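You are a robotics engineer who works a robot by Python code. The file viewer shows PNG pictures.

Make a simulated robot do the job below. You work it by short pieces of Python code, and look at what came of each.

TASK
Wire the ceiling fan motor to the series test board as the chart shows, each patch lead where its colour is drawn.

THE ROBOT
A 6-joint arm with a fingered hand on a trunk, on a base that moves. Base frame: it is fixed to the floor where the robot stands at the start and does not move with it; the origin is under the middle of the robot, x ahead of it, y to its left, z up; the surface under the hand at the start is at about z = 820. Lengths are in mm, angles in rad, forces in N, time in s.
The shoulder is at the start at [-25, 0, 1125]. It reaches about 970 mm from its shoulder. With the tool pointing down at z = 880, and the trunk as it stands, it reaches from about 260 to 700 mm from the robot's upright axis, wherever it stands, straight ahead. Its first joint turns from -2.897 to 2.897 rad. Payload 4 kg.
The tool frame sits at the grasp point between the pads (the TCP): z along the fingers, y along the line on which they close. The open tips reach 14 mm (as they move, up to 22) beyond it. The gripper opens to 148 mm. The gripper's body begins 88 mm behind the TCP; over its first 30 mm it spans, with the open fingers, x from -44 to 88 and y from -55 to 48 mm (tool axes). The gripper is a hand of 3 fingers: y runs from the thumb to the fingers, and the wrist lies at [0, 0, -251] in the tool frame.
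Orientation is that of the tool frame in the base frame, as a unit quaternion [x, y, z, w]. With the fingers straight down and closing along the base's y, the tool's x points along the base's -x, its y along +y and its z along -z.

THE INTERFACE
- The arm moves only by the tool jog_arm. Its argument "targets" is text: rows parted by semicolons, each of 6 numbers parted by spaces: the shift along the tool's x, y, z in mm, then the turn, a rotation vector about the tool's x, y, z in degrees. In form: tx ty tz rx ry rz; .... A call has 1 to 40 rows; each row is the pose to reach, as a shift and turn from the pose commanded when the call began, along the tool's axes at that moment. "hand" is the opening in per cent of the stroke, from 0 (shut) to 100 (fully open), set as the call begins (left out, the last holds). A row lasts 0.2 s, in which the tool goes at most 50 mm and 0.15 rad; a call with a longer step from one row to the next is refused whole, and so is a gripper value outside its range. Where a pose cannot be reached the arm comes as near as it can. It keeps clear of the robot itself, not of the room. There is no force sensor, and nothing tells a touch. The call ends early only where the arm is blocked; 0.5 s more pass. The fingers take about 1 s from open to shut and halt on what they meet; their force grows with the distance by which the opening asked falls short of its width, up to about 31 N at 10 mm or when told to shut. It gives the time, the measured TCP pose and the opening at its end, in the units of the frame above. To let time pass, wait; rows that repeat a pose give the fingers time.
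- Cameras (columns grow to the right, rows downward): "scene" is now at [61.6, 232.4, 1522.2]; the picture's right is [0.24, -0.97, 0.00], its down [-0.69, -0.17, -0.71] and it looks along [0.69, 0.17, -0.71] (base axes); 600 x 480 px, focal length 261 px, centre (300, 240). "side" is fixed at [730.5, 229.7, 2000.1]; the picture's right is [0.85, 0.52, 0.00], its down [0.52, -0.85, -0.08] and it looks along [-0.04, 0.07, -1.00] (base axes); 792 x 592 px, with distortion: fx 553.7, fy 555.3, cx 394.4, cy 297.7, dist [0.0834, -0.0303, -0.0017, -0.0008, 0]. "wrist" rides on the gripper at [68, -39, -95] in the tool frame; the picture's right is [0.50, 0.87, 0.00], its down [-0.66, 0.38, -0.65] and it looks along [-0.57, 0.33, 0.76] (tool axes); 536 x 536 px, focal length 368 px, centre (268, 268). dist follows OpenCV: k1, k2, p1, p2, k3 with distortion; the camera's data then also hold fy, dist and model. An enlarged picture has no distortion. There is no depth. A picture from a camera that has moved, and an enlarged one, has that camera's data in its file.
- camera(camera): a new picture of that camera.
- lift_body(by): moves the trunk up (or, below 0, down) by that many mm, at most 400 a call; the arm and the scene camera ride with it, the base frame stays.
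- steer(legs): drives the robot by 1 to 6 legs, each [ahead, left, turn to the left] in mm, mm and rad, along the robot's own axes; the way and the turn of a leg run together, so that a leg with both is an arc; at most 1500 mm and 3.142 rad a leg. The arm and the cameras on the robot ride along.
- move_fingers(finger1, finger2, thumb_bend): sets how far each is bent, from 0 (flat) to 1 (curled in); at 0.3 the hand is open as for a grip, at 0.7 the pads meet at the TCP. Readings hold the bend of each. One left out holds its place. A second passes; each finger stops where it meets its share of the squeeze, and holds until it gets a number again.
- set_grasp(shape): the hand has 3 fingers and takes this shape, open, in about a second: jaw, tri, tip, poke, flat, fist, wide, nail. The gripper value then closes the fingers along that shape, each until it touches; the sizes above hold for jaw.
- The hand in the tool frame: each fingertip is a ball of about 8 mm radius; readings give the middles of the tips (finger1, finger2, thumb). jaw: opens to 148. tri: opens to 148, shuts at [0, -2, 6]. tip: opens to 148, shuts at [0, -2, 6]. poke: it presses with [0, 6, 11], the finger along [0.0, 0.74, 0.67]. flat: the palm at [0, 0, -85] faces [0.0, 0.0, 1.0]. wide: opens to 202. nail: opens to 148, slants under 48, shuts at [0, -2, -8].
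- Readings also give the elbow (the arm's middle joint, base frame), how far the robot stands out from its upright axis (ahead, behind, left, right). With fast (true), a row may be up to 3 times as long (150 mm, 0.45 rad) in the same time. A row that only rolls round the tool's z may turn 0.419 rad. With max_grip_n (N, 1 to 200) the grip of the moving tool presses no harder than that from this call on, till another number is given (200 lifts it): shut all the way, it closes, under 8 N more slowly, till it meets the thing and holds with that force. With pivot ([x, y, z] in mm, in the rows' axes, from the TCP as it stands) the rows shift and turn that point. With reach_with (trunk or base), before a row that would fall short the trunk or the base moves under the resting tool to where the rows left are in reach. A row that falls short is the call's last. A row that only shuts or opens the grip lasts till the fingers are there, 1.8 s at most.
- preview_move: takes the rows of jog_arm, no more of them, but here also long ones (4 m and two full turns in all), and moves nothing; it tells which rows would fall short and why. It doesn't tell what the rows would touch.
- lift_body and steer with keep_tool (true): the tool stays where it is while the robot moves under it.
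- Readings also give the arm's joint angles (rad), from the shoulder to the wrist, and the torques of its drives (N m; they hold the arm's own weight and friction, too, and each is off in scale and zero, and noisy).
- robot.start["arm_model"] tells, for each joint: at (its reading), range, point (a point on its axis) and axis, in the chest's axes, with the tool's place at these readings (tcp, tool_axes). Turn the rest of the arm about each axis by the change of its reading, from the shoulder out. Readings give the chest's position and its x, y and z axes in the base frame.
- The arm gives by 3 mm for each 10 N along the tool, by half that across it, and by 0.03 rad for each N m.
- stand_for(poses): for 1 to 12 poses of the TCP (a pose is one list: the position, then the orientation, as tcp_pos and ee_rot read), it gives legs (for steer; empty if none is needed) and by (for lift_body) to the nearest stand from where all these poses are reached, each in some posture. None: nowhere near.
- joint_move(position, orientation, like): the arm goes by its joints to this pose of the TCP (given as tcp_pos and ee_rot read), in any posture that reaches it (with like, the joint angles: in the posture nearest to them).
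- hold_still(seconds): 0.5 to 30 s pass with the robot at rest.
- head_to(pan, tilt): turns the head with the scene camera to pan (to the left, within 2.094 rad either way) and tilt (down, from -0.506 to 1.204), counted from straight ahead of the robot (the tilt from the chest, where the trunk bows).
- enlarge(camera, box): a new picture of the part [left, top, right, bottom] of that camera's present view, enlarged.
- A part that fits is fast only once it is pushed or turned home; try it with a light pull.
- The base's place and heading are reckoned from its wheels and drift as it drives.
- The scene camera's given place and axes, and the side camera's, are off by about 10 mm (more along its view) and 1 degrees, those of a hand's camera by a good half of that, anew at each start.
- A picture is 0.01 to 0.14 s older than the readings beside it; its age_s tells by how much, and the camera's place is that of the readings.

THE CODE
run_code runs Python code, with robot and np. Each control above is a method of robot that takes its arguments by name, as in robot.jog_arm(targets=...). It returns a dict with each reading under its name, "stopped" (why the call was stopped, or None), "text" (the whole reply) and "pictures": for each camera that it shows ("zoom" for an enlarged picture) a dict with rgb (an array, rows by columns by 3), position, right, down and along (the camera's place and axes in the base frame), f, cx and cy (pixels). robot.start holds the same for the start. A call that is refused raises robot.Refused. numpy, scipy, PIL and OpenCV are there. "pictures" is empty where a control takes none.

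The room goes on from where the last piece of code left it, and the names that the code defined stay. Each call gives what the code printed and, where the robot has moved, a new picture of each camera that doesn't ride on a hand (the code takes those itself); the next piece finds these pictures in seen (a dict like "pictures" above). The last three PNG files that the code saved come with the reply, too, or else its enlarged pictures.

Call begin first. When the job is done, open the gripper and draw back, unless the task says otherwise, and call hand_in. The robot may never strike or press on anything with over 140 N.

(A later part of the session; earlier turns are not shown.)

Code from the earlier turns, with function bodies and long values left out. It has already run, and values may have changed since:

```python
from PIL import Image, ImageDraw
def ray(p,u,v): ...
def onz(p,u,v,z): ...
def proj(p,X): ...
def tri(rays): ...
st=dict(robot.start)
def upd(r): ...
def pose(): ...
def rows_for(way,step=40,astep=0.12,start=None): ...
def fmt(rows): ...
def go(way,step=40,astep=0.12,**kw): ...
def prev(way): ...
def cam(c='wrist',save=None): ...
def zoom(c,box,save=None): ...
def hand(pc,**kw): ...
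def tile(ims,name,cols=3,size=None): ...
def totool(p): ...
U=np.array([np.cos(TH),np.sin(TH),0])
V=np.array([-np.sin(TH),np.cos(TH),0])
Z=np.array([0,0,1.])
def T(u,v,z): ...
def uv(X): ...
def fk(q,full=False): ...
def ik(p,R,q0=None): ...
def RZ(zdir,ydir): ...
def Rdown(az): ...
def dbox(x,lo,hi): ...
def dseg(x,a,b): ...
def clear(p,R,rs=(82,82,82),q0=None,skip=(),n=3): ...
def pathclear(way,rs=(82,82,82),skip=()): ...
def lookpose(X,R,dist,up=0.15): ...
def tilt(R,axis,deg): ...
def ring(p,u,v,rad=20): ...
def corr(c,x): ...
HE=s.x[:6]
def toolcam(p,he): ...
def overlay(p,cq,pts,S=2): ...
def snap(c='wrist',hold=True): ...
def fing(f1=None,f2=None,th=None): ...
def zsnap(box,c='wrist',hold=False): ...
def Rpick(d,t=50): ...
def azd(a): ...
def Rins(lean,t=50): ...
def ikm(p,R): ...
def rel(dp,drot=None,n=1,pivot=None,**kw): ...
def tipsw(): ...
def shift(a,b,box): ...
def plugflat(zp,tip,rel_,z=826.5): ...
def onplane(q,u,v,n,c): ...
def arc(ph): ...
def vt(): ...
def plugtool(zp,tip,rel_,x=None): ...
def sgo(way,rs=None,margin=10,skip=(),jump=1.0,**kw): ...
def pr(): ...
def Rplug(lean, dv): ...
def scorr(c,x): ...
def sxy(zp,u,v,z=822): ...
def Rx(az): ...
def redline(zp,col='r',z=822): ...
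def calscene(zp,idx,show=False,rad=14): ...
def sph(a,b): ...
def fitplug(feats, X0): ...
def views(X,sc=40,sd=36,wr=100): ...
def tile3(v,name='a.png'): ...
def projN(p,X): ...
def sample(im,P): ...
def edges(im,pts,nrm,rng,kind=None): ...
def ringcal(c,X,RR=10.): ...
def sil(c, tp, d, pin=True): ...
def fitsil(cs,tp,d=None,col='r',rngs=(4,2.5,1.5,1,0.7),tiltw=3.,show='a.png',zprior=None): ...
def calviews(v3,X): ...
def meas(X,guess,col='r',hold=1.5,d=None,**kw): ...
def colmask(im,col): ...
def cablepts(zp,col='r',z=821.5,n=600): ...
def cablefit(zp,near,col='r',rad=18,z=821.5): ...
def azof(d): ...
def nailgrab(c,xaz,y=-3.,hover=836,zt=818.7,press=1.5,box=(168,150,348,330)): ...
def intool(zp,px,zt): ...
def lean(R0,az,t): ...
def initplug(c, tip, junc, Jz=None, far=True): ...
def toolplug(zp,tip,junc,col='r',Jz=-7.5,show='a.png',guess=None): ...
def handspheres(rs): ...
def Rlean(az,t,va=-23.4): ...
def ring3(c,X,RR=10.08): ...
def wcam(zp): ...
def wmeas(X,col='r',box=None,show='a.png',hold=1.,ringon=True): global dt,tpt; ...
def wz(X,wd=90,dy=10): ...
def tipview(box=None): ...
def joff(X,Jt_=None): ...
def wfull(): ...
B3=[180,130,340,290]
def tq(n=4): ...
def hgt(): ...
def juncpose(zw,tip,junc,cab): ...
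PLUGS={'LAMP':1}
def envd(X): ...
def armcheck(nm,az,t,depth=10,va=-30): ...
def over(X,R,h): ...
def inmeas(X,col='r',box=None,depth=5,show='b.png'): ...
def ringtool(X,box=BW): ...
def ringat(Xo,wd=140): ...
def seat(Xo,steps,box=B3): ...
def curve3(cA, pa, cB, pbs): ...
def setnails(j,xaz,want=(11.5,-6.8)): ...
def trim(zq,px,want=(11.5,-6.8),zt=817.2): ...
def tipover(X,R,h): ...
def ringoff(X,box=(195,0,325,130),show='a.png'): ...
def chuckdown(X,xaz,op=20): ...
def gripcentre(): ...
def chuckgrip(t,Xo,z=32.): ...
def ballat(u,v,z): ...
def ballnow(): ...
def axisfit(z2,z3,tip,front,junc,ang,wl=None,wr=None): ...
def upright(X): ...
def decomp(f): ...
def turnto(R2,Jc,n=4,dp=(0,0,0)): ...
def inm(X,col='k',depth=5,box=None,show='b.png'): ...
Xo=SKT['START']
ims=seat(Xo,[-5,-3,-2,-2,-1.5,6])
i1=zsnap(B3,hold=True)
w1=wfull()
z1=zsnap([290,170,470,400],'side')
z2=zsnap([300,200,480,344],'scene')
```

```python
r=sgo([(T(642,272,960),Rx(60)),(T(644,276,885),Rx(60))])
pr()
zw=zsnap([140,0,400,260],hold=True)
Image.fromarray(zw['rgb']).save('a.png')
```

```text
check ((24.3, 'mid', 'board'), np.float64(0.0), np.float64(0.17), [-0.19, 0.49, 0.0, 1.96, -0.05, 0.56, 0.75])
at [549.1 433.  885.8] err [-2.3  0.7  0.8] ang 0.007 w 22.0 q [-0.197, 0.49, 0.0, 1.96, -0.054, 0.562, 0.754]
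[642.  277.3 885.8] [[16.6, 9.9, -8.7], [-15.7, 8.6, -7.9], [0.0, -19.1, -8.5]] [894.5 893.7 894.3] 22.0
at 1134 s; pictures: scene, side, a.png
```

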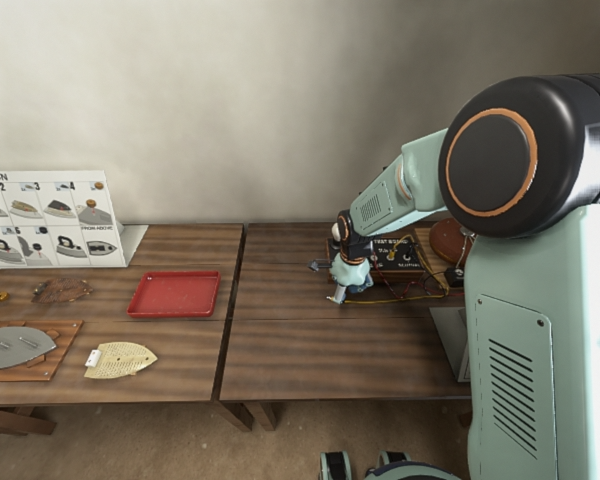

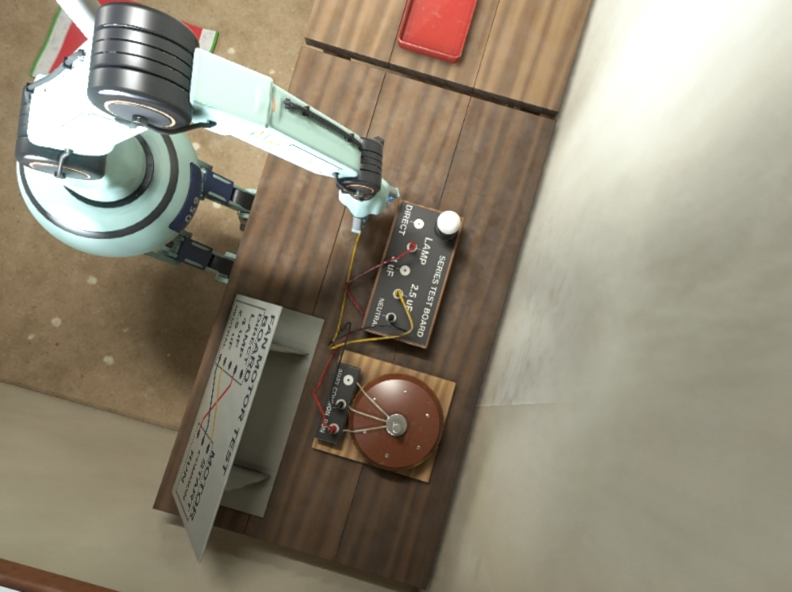

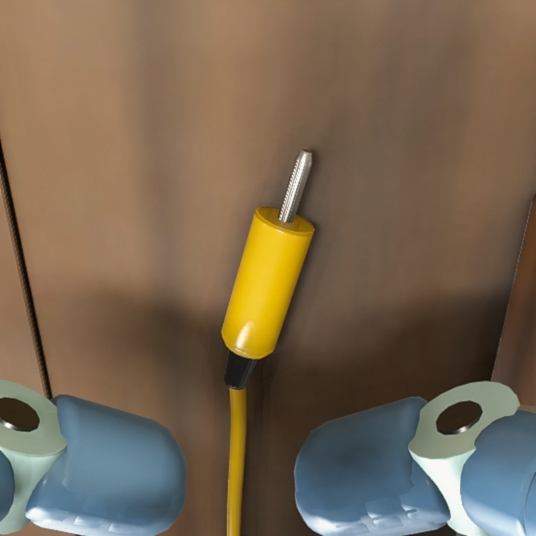

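```python
j,dp,dc=juncpose(zw,(307,150),(236,386),(236,470))
q0=np.array(st['joint angles'])
xaz=72
P0=j-Rx(xaz).apply([11,-7.5,0]); P0[2]=820+14
print(uv(P0),clear(P0,Rx(xaz),(20,20,20),q0,n=6)[2])
```

```text
tip [655.9 320.9 826. ] junc [641.2 268.4 825.5] len 54.5 plug az 74.3 cable az -90.9 dist 27.2
[645.  255.6 834. ] [(8.9, 'kn', 'board'), (15.0, 'dj', 'table'), (15.0, 'dj', 'table'), (15.0, 'dj', 'table'), (15.5, 'tip', 'table'), (15.5, 'tip', 'table')]
at 1134 s; pictures: none, as the robot has not moved
```

```python
zq=setnails(j,72,want=(11,-7.5))
pr()
```

```text
check ((9.2, 'kn', 'board'), np.float64(0.0), np.float64(0.26), [-0.15, 0.59, 0.0, 1.96, -0.04, 0.46, 0.49])
at [559.5 412.2 836.6] err [ 1.9 -0.6 -1.4] ang 0.008 w 22.0 q [-0.147, 0.597, 0.0, 1.953, -0.045, 0.463, 0.503]
[646.7 254.6 836.7] [[16.6, 9.9, -8.7], [-15.7, 8.6, -7.9], [0.0, -19.1, -8.5]] [845.4 844.6 845.2] 22.0
at 1136 s; pictures: scene, side, a.png
```

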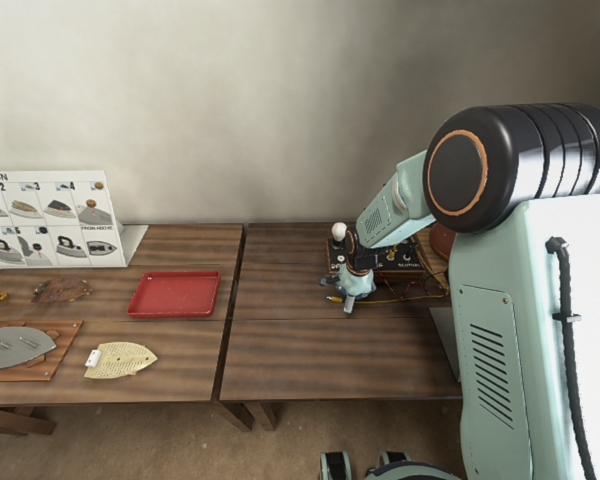

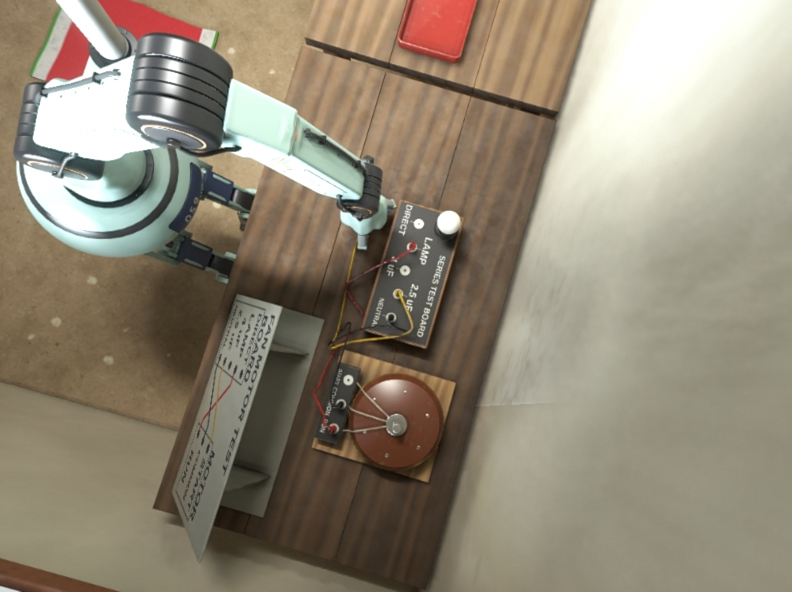

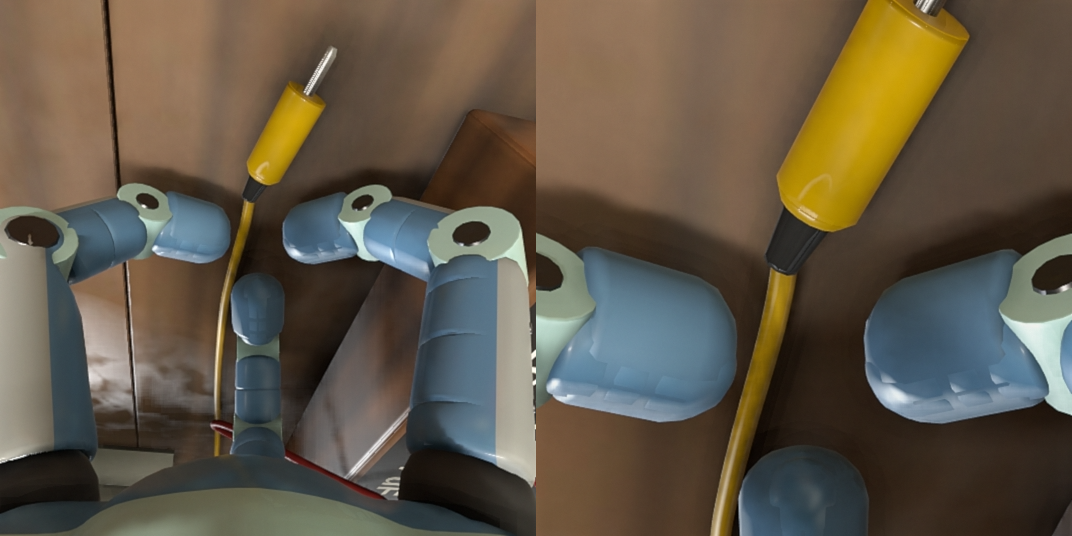

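```python
rel([0,0,0],drot=np.radians(6)*Z,n=2,pivot=[11,-9,0])
upd(robot.hold_still(seconds=0.5))
print(azof(pose()[1].apply([1,0,0])))
decomp(setnails)
zq=zsnap([168,110,348,290])
tile3([wfull(),zq],'a.png')
```

```text
77.69595216452453
== setnails (j, xaz, want=(11.5, -6.8))
Rx xaz call1 ->R, j R .apply want 0 binary_sub want 1 binary_sub 0 build_list3 call1 - ->p
sgo np .r_ p None 2 binary_sli 860 build_tupl2 binary_sub R build_tupl2 np .r_ p None 2 binary_sli 838 build_tupl2 binary_sub R build_tupl2 build_list2 15 5 ('step', 'margin') call3
zsnap build_list0 (148, 90, 368, 310) list_exten1 True ('hold',) call2 ->zq tile3 wfull call0 zq build_list2 'a.png' call2 zq return_val
at 1137 s; pictures: scene, side, a.png
```

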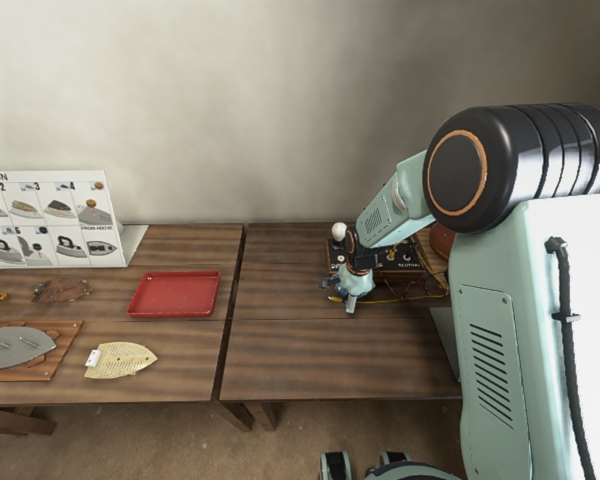

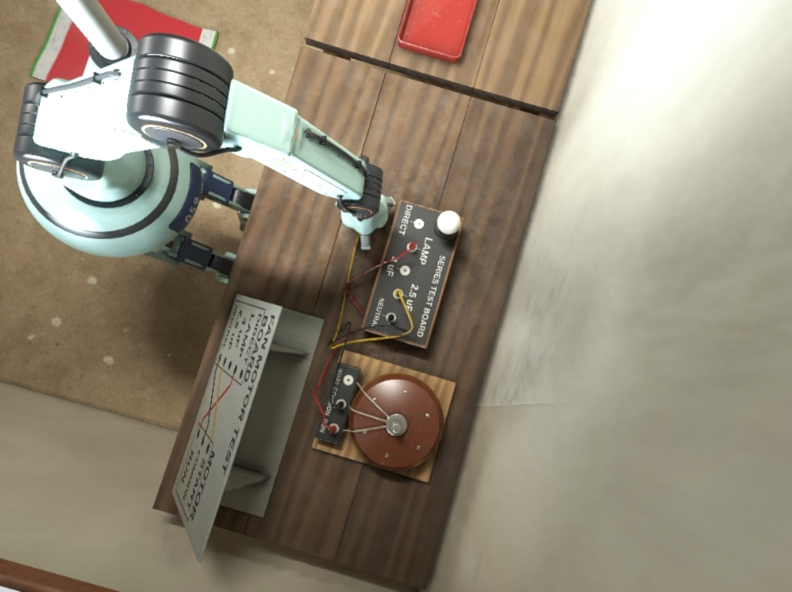

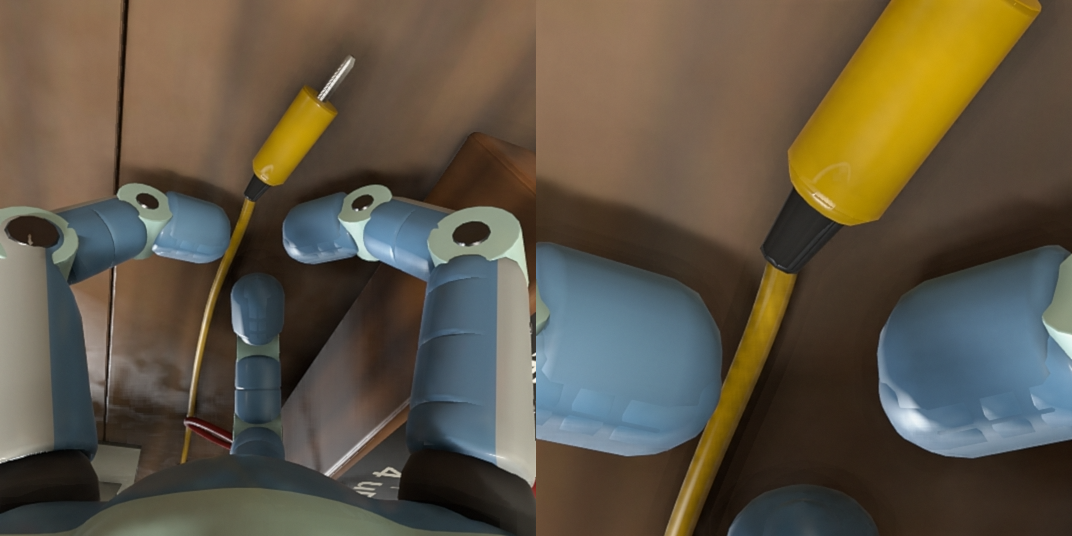

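```python
zq=trim(zq,(245,263),want=(11,-7.3))
```

```text
junction tool [ 9.7 -8.7 12.4]
[646.  255.2 819.6] [[16.0, 9.8, -7.7], [-15.7, 8.6, -7.9], [0.0, -19.1, -8.5]] [827.3 827.5 828. ] 22.6
at 1139 s; pictures: scene, side, a.png
```

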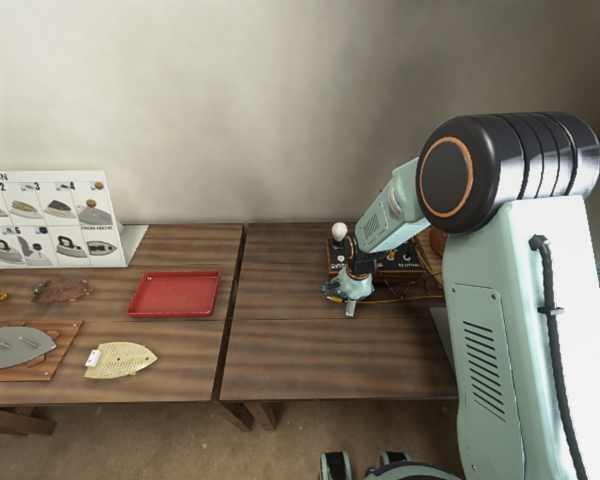

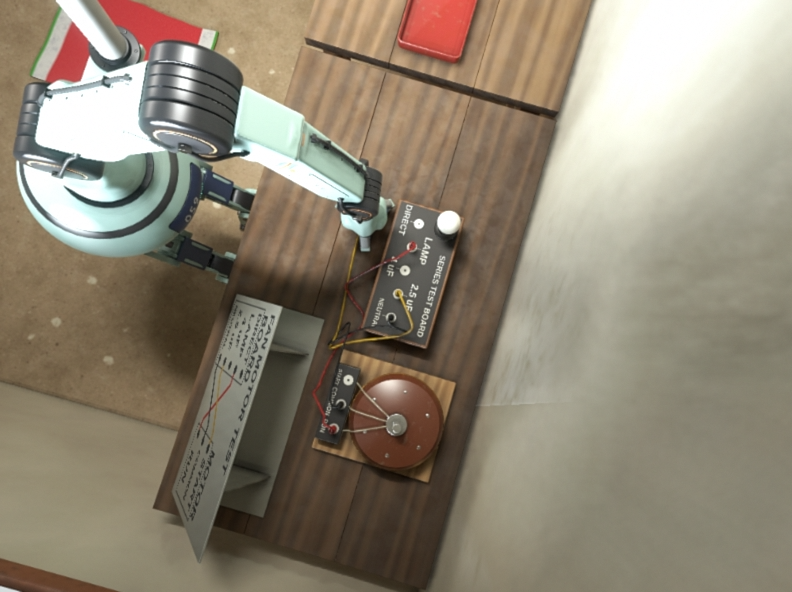

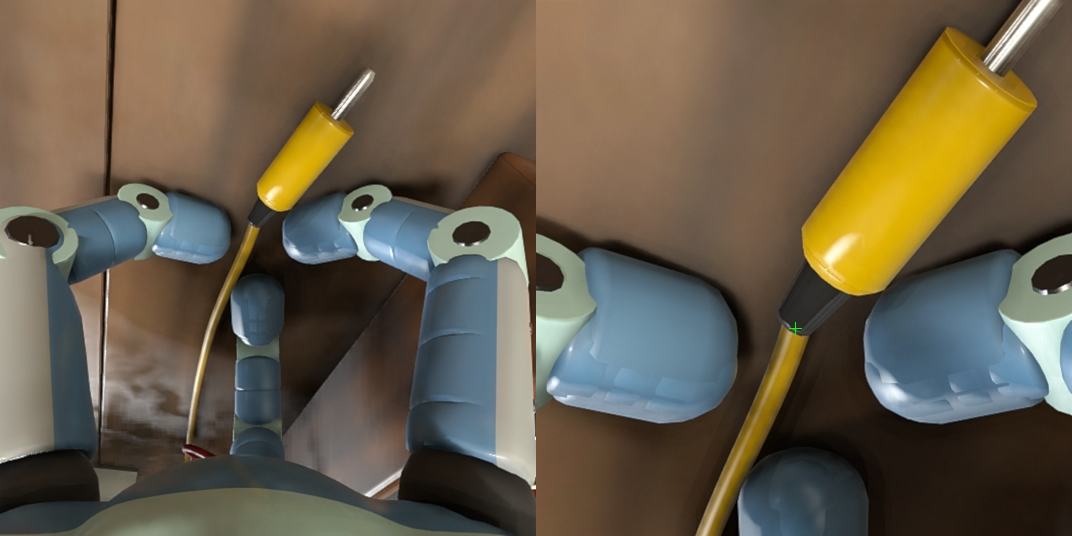

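```python
hand(0,max_grip_n=5)
pr()
za=wfull()
rel([0,0,24],n=3)
upd(robot.hold_still(seconds=0.7))
pr()
tile3([za,wfull()],'a.png')
```

```text
nail 0 w 9.2 [0.73, 0.73, 0.61] [[10.3, 5.7, -8.6], [-9.7, 6.3, -8.2], [-0.9, -12.2, -8.7]]
[645.9 255.1 819.3] [[10.3, 5.7, -8.6], [-9.7, 6.3, -8.2], [-0.9, -12.2, -8.7]] [827.9 827.5 828. ] 9.2
[646.  253.7 842. ] [[7.5, 5.4, -6.8], [-8.3, 5.3, -6.2], [0.1, -9.2, -6.8]] [848.8 848.2 848.8] 0.0
at 1142 s; pictures: scene, side, a.png
```

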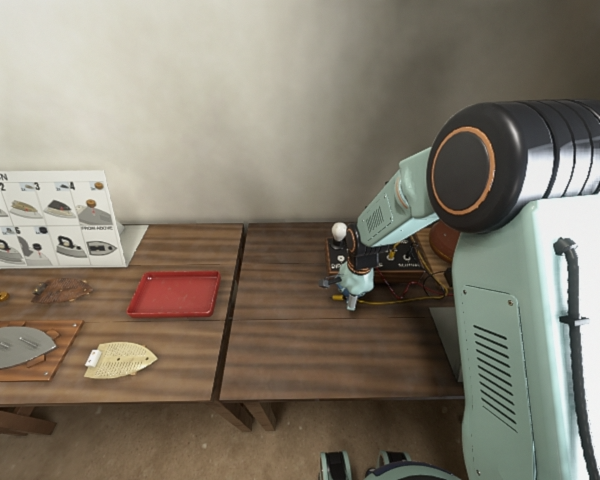

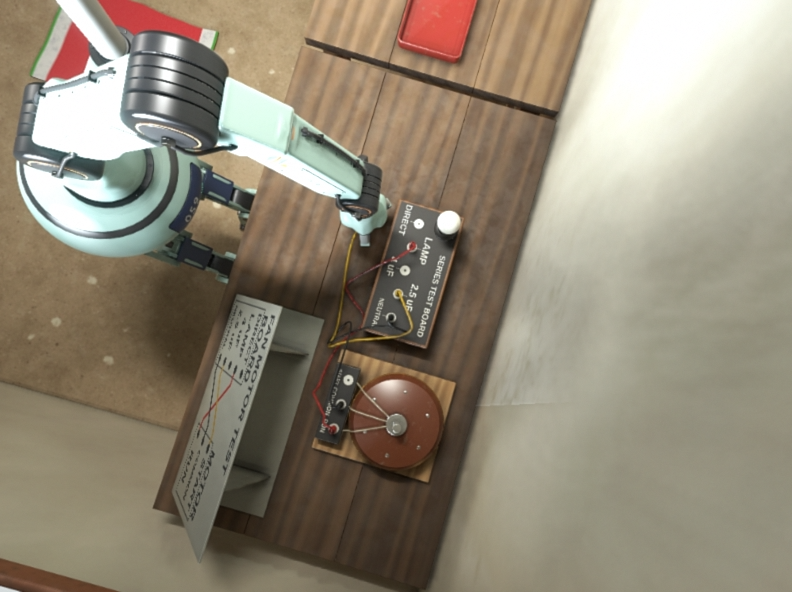

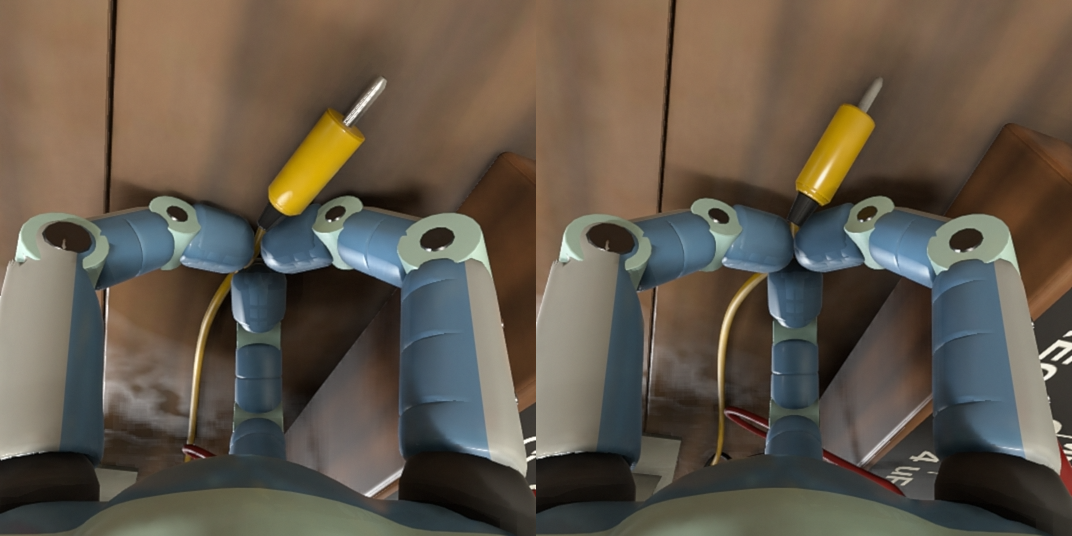

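```python
rel(-10*U-4*V+26*Z,n=4)
upd(robot.hold_still(seconds=0.7)); w1=wfull()
rel(-15*U-10*V+40*Z,n=4)
upd(robot.hold_still(seconds=1.0))
pr()
tile3([w1,wfull()],'a.png')
```

```text
[621.1 240.6 908.5] [[7.5, 5.4, -6.8], [-8.3, 5.3, -6.2], [0.1, -9.2, -6.8]] [915.3 914.7 915.3] 0.0
at 1146 s; pictures: scene, side, a.png
```

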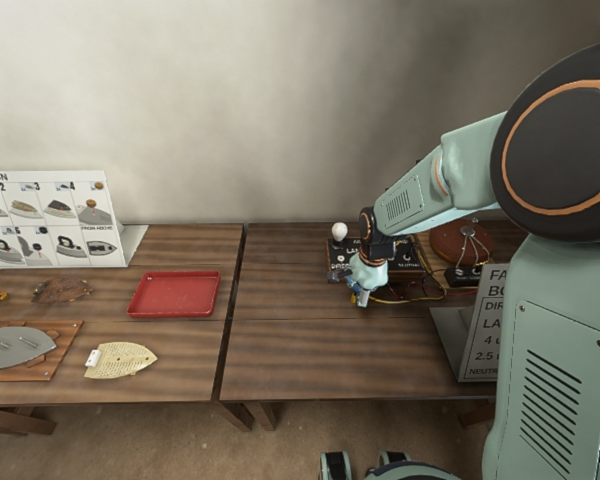

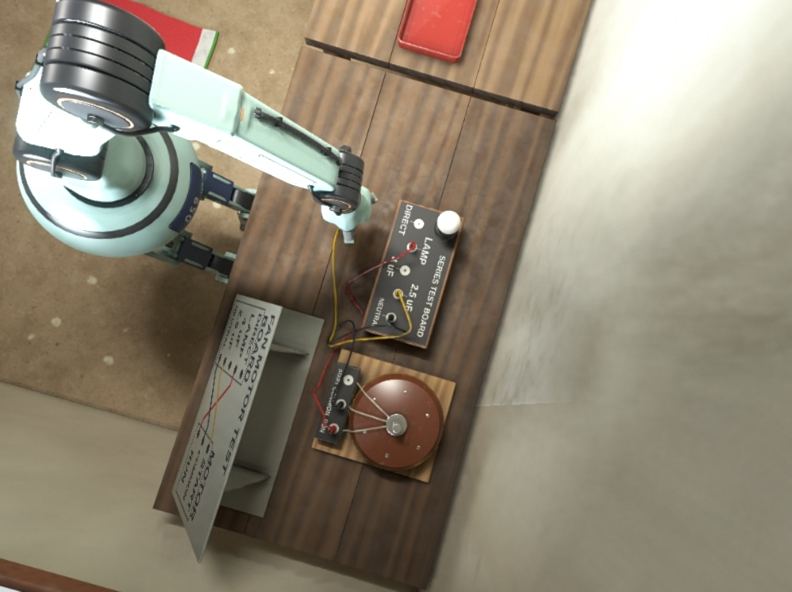

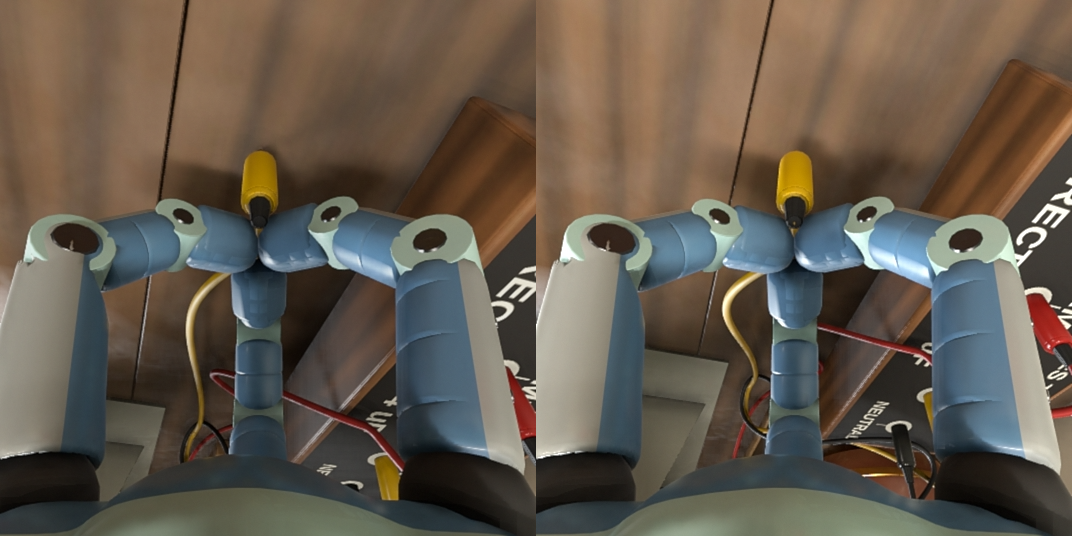

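```python
R=Rx(80)
way=[(T(608,246,890),R),(T(607,246,872),R)]
r=sgo(way,step=8)
upd(robot.hold_still(seconds=0.7)); ims=[wfull()]
way=[]
for th in (15,30,45,60):
    way.append((T(607,246-54*np.sin(np.radians(th))-2,822+47*np.cos(np.radians(th))),R))
r=sgo(way,step=8,margin=0)
upd(robot.hold_still(seconds=0.5)); ims.append(wfull())
tile3(ims,'a.png'); pr()
```

```text
check ((53.0, 'dj', 'table'), np.float64(0.0), np.float64(0.07), [-0.14, 0.45, 0.0, 2.1, -0.04, 0.45, 0.34])
at [523.4 393.  872.1] err [ 0.  -0.8  0.1] ang 0.006 w 0.0 q [-0.138, 0.452, 0.0, 2.101, -0.044, 0.459, 0.342]
check ((26.5, 'dj', 'table'), np.float64(0.0), np.float64(0.04), [-0.02, 0.51, 0.0, 2.11, -0.01, 0.39, 0.2])
at [535.5 346.2 845.6] err [-0.4 -0.5  0.1] ang 0.011 w 0.0 q [-0.023, 0.513, 0.0, 2.103, -0.009, 0.401, 0.204]
[606.3 197.2 845.6] [[7.5, 5.4, -6.8], [-8.3, 5.3, -6.2], [0.1, -7.6, -7.8]] [852.3 851.8 853.5] 0.0
at 1151 s; pictures: scene, side, a.png
```

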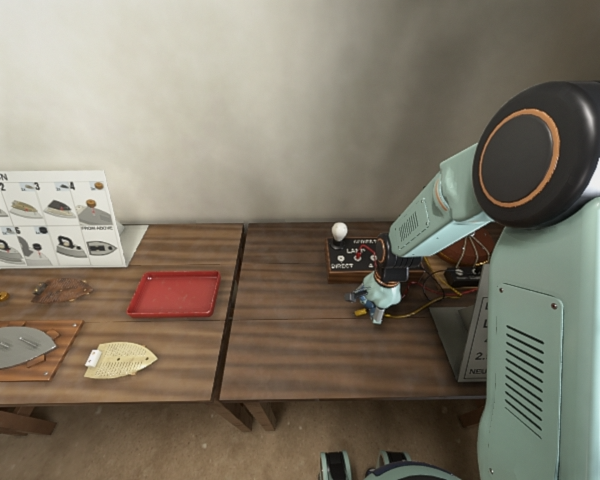

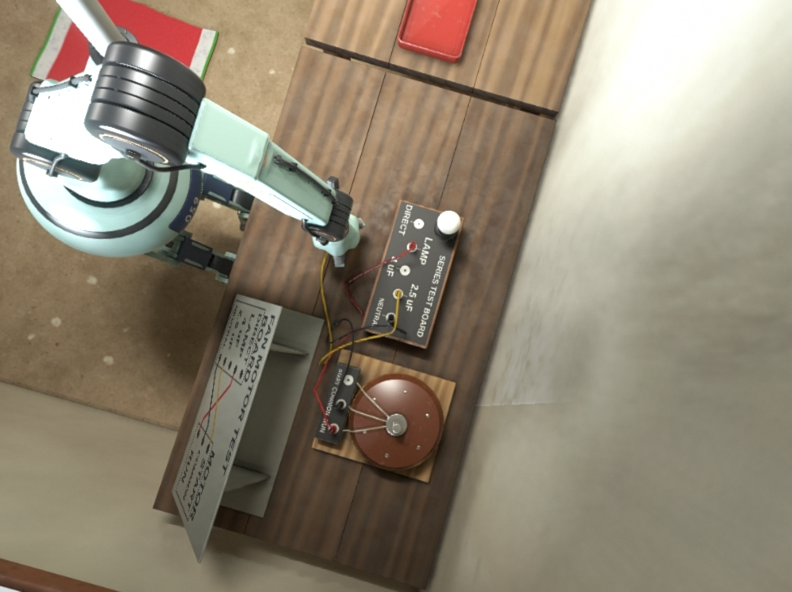

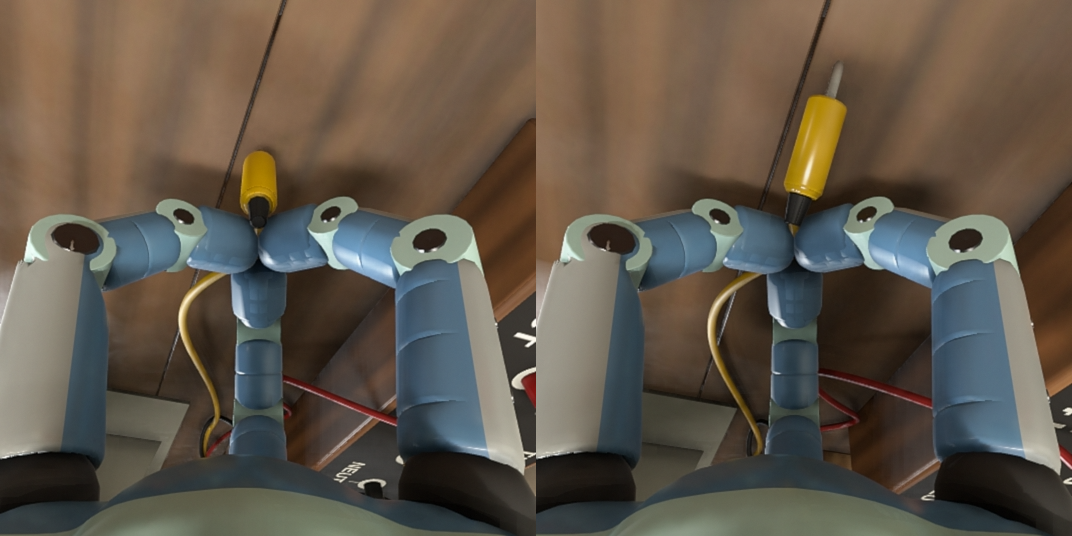

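```python
r=sgo([(T(607,191,833),R),(T(607,188,822),R)],step=6,margin=-5)
upd(robot.hold_still(seconds=0.5)); ims=[wfull()]
hand(15,max_grip_n=200)
rel([0,0,16],n=3)
zq=zsnap([148,90,368,310],hold=True)
tile3(ims+[wfull(),zq],'a.png'); pr()
```

```text
check ((3.0, 'dj', 'table'), np.float64(0.0), np.float64(0.04), [0.0, 0.57, 0.0, 2.11, 0.0, 0.33, 0.17])
at [537.5 337.2 822.1] err [-0.8 -0.5  0.1] ang 0.009 w 0.0 q [0.003, 0.569, 0.0, 2.103, 0.023, 0.339, 0.148]
nail 15 w 22.4 [0.69, 0.69, 0.57] [[16.4, 9.5, -7.8], [-16.6, 10.2, -7.4], [-0.1, -18.4, -7.6]]
[607.3 188.6 837.1] [[16.4, 9.5, -7.8], [-17.0, 9.0, -7.8], [-0.1, -18.4, -7.6]] [845.  844.8 844.7] 23.1
at 1155 s; pictures: scene, side, a.png
```

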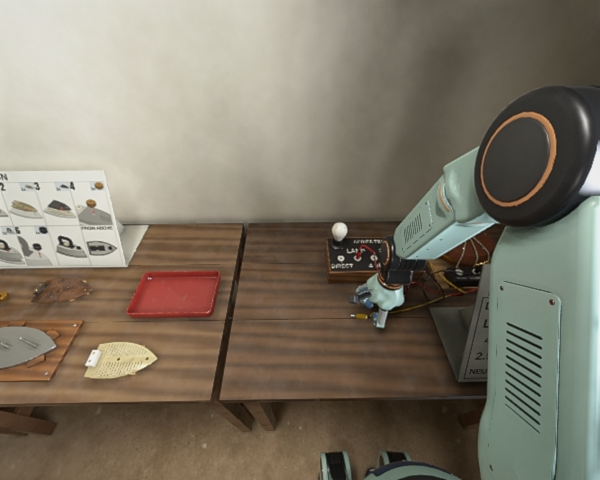

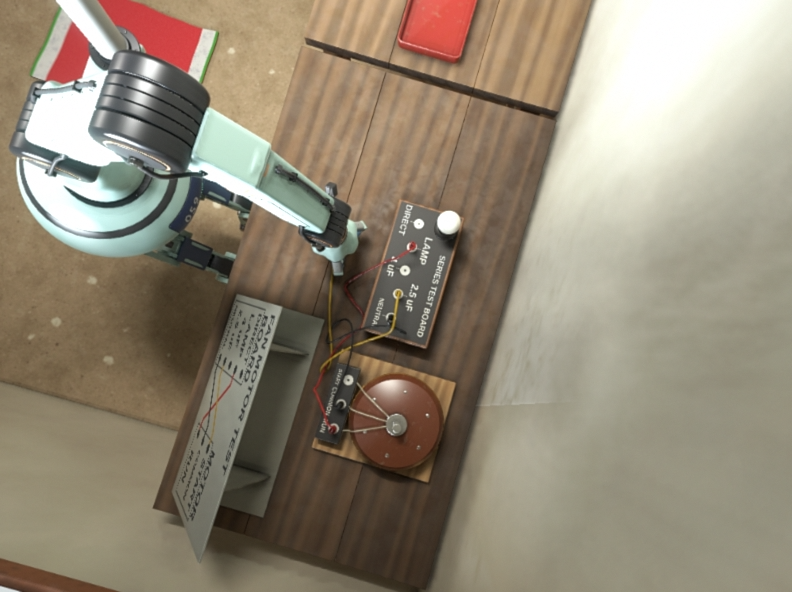

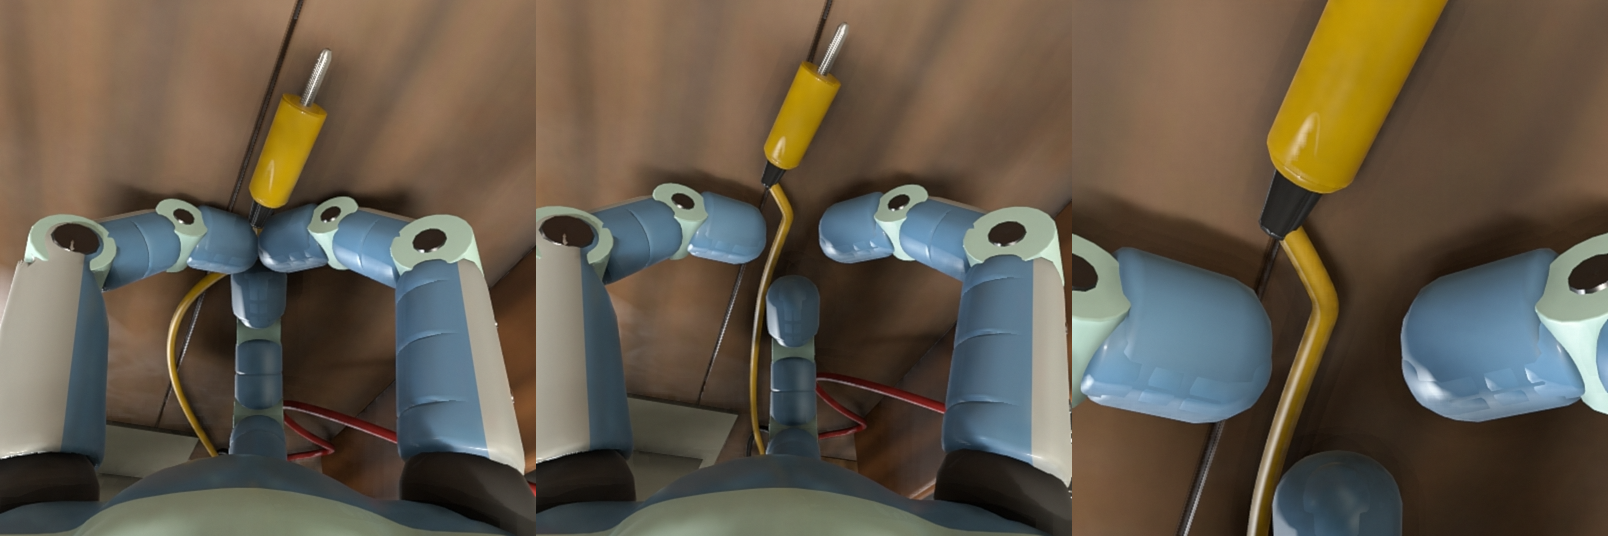

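```python
P,R=pose(); c=corr(zq,HE); w=wfull(); cw=corr(w,HE)
pts={'junc':onz(c,209,228,824.8),'kink':onz(c,254,300,822),'c2':onz(c,205,450,821.7),'c3':onz(cw,222,330,821.7),'tip':onz(cw,308,25,826)}
tp_={k:R.inv().apply(v-P) for k,v in pts.items()}
for k in pts: print(k,uv(pts[k]),tp_[k])
def va_(a,b): d=tp_[a]-tp_[b]; return round(np.degrees(np.arctan2(d[1],d[0])),1),round(np.linalg.norm(d[:2]),1)
print(va_('tip','junc'),va_('junc','kink'),va_('kink','c2'),va_('c2','c3'))
```

```text
junc [595.3 204.3 824.8] [ 13.2 -14.6  12.4]
kink [605.9 193.1 822. ] [ 4.1 -2.2 15.1]
c2 [607.7 159.4 821.7] [-28.7   5.7  15.2]
c3 [613.7 121.  821.7] [-65.5  18.4  14.9]
tip [600.5 256.9 826. ] [ 65.8 -18.9  11.6]
(np.float64(-4.7), np.float64(52.8)) (np.float64(-53.6), np.float64(15.4)) (np.float64(-13.4), np.float64(33.7)) (np.float64(-19.1), np.float64(38.9))
at 1155 s; pictures: none, as the robot has not moved
```

```python
x0=azof(R.apply([1,0,0])); print(x0)
zq=setnails(pts['junc'],x0+17,want=(9.6,-7.2)); pr()
```

```text
79.72295157731932
check ((19.0, 'dj', 'table'), np.float64(0.0), np.float64(0.25), [-0.02, 0.52, 0.0, 2.12, -0.01, 0.36, -0.1])
at [532.9 344.2 839.2] err [-0.1 -0.   1.2] ang 0.012 w 23.1 q [-0.021, 0.52, 0.0, 2.126, -0.009, 0.356, -0.103]
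[603.5 195.6 839.3] [[16.4, 9.5, -7.8], [-17.0, 9.0, -7.8], [-0.1, -18.4, -7.6]] [847.1 847.2 846.8] 23.1
at 1157 s; pictures: scene, side, a.png
```

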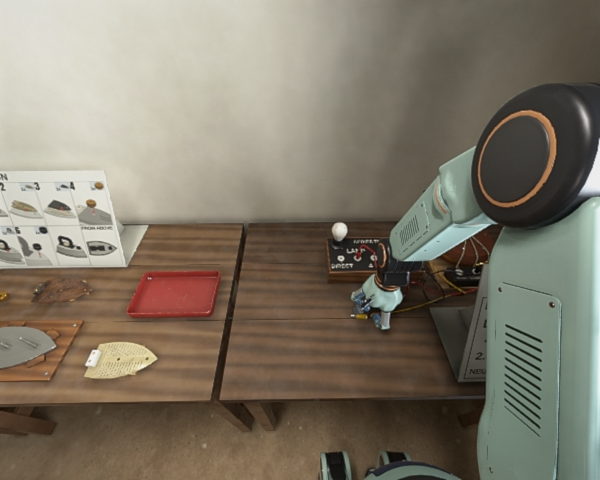

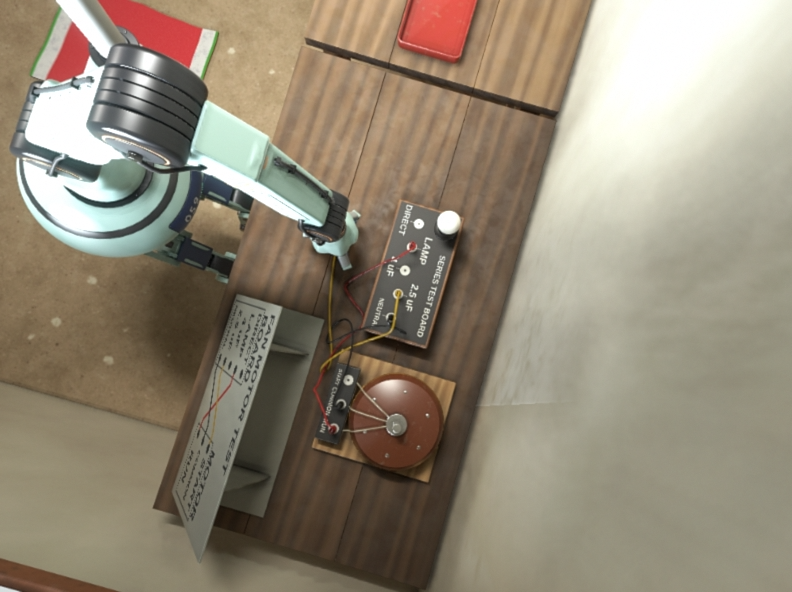

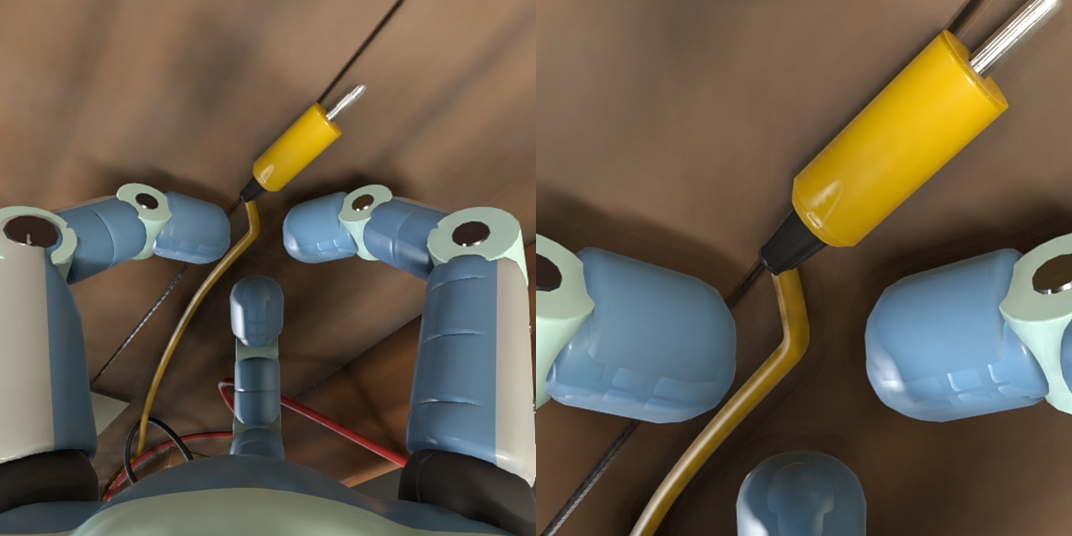

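```python
rel([0,0,0],drot=np.radians(-6)*Z,n=2,pivot=[9,-9,0])
zq=zsnap([148,90,368,310],hold=True)
tile3([wfull(),zq],'a.png')
```

```text
at 1158 s; pictures: scene, side, a.png
```

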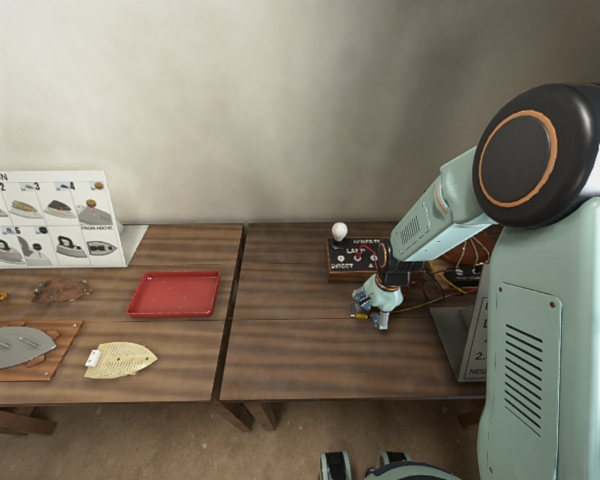

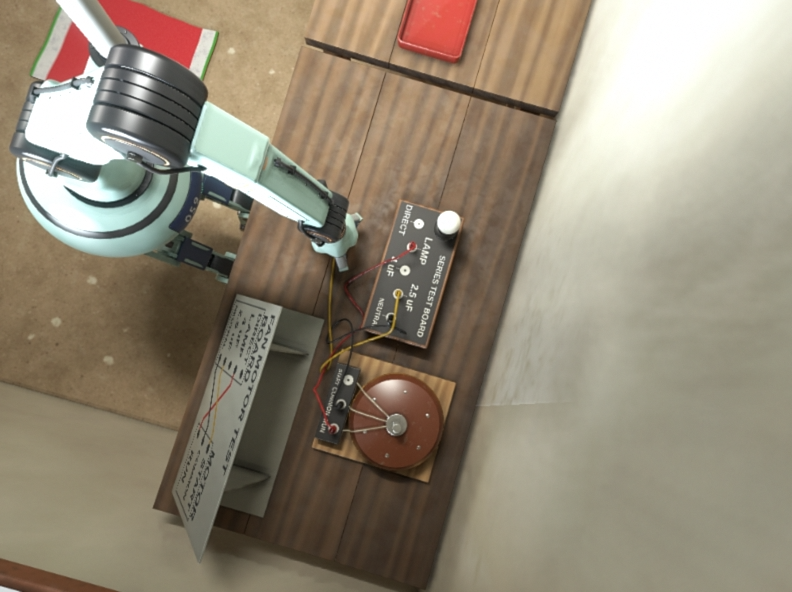

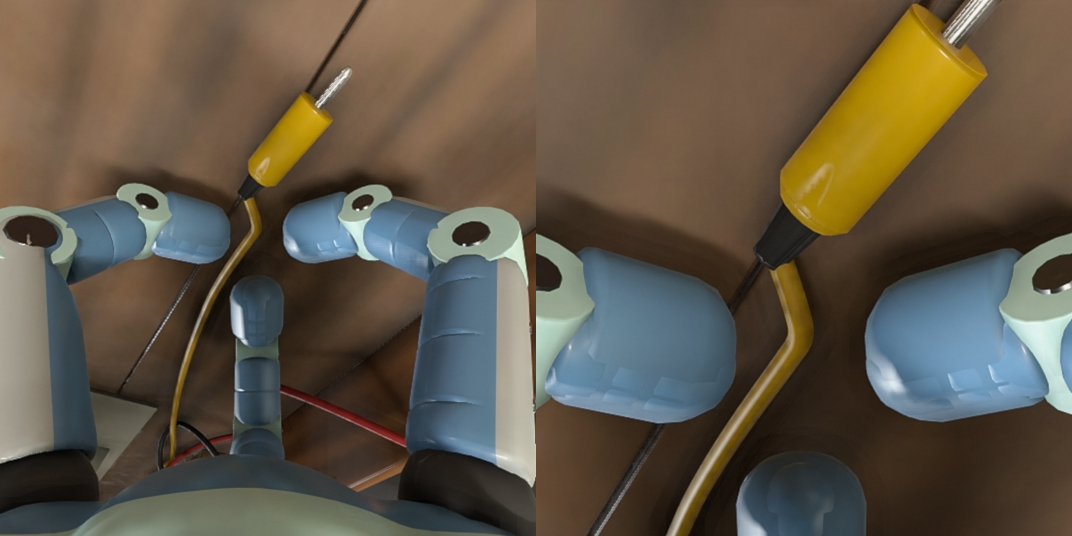

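```python
zq=trim(zq,(233,257),want=(9.3,-7.3))
```

```text
junction tool [  8.5 -10.9  14.2]
[598.1 192.5 821. ] [[16.4, 9.5, -7.8], [-16.4, 7.6, -9.3], [-0.1, -18.4, -7.6]] [828.8 830.5 828.4] 22.8
at 1160 s; pictures: scene, side, a.png
```

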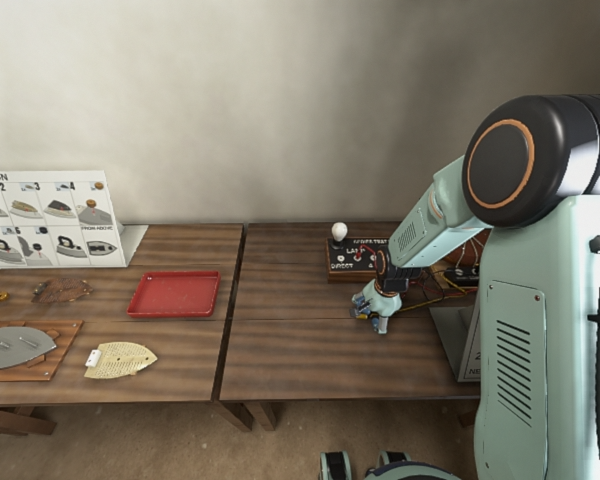

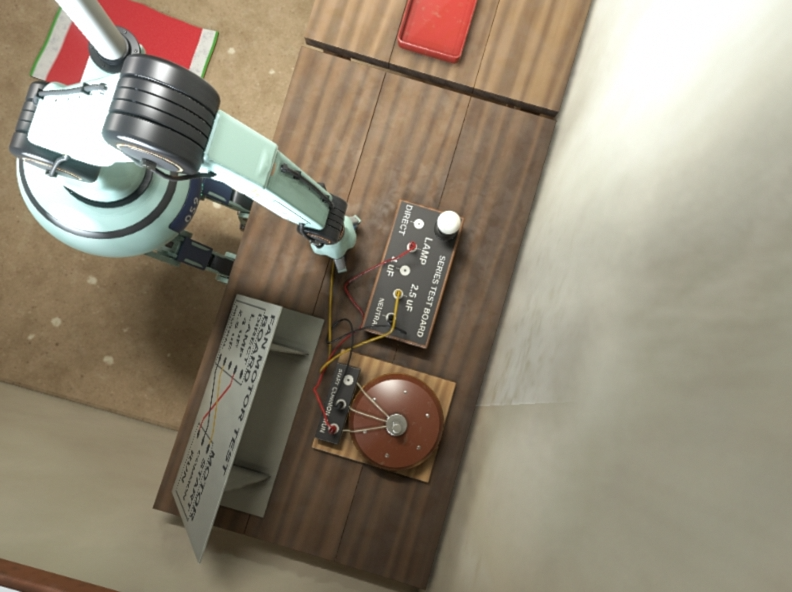

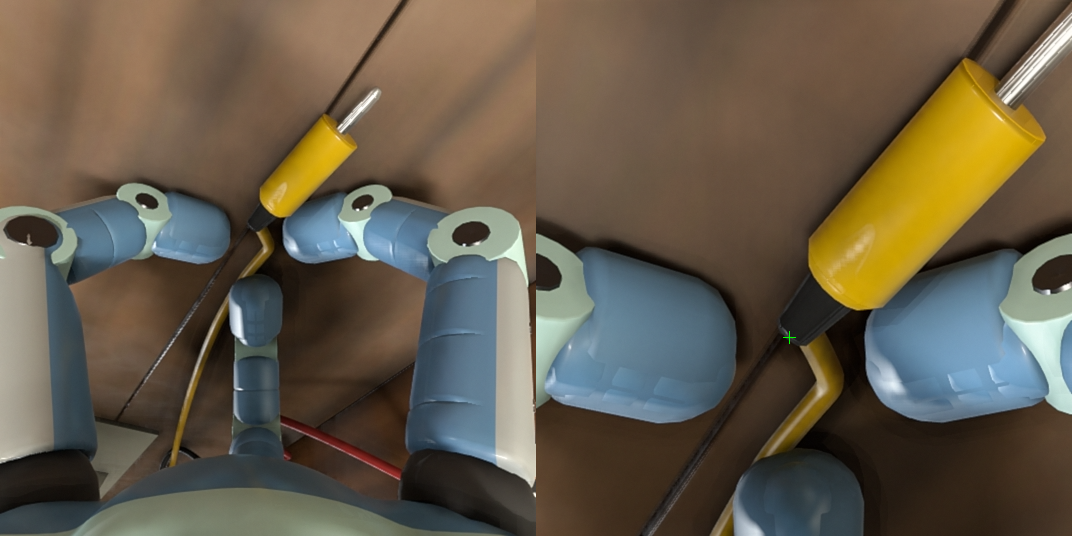

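```python
rel([0,0,10],n=2)
P,R=pose()
rel(R.apply([0.3,1.3,0]),drot=np.radians(6)*Z,n=2,pivot=[9.3,-7.3,0])
rel([0,0,-10],n=4)
zq=zsnap([148,90,368,310],hold=True); pr()
tile3([wfull(),zq],'a.png')
```

```text
[602.4 195.9 818.8] [[15.5, 9.9, -7.6], [-16.4, 9.4, -8.2], [0.6, -18.7, -7.3]] [826.4 827.1 826. ] 22.8
at 1164 s; pictures: scene, side, a.png
```

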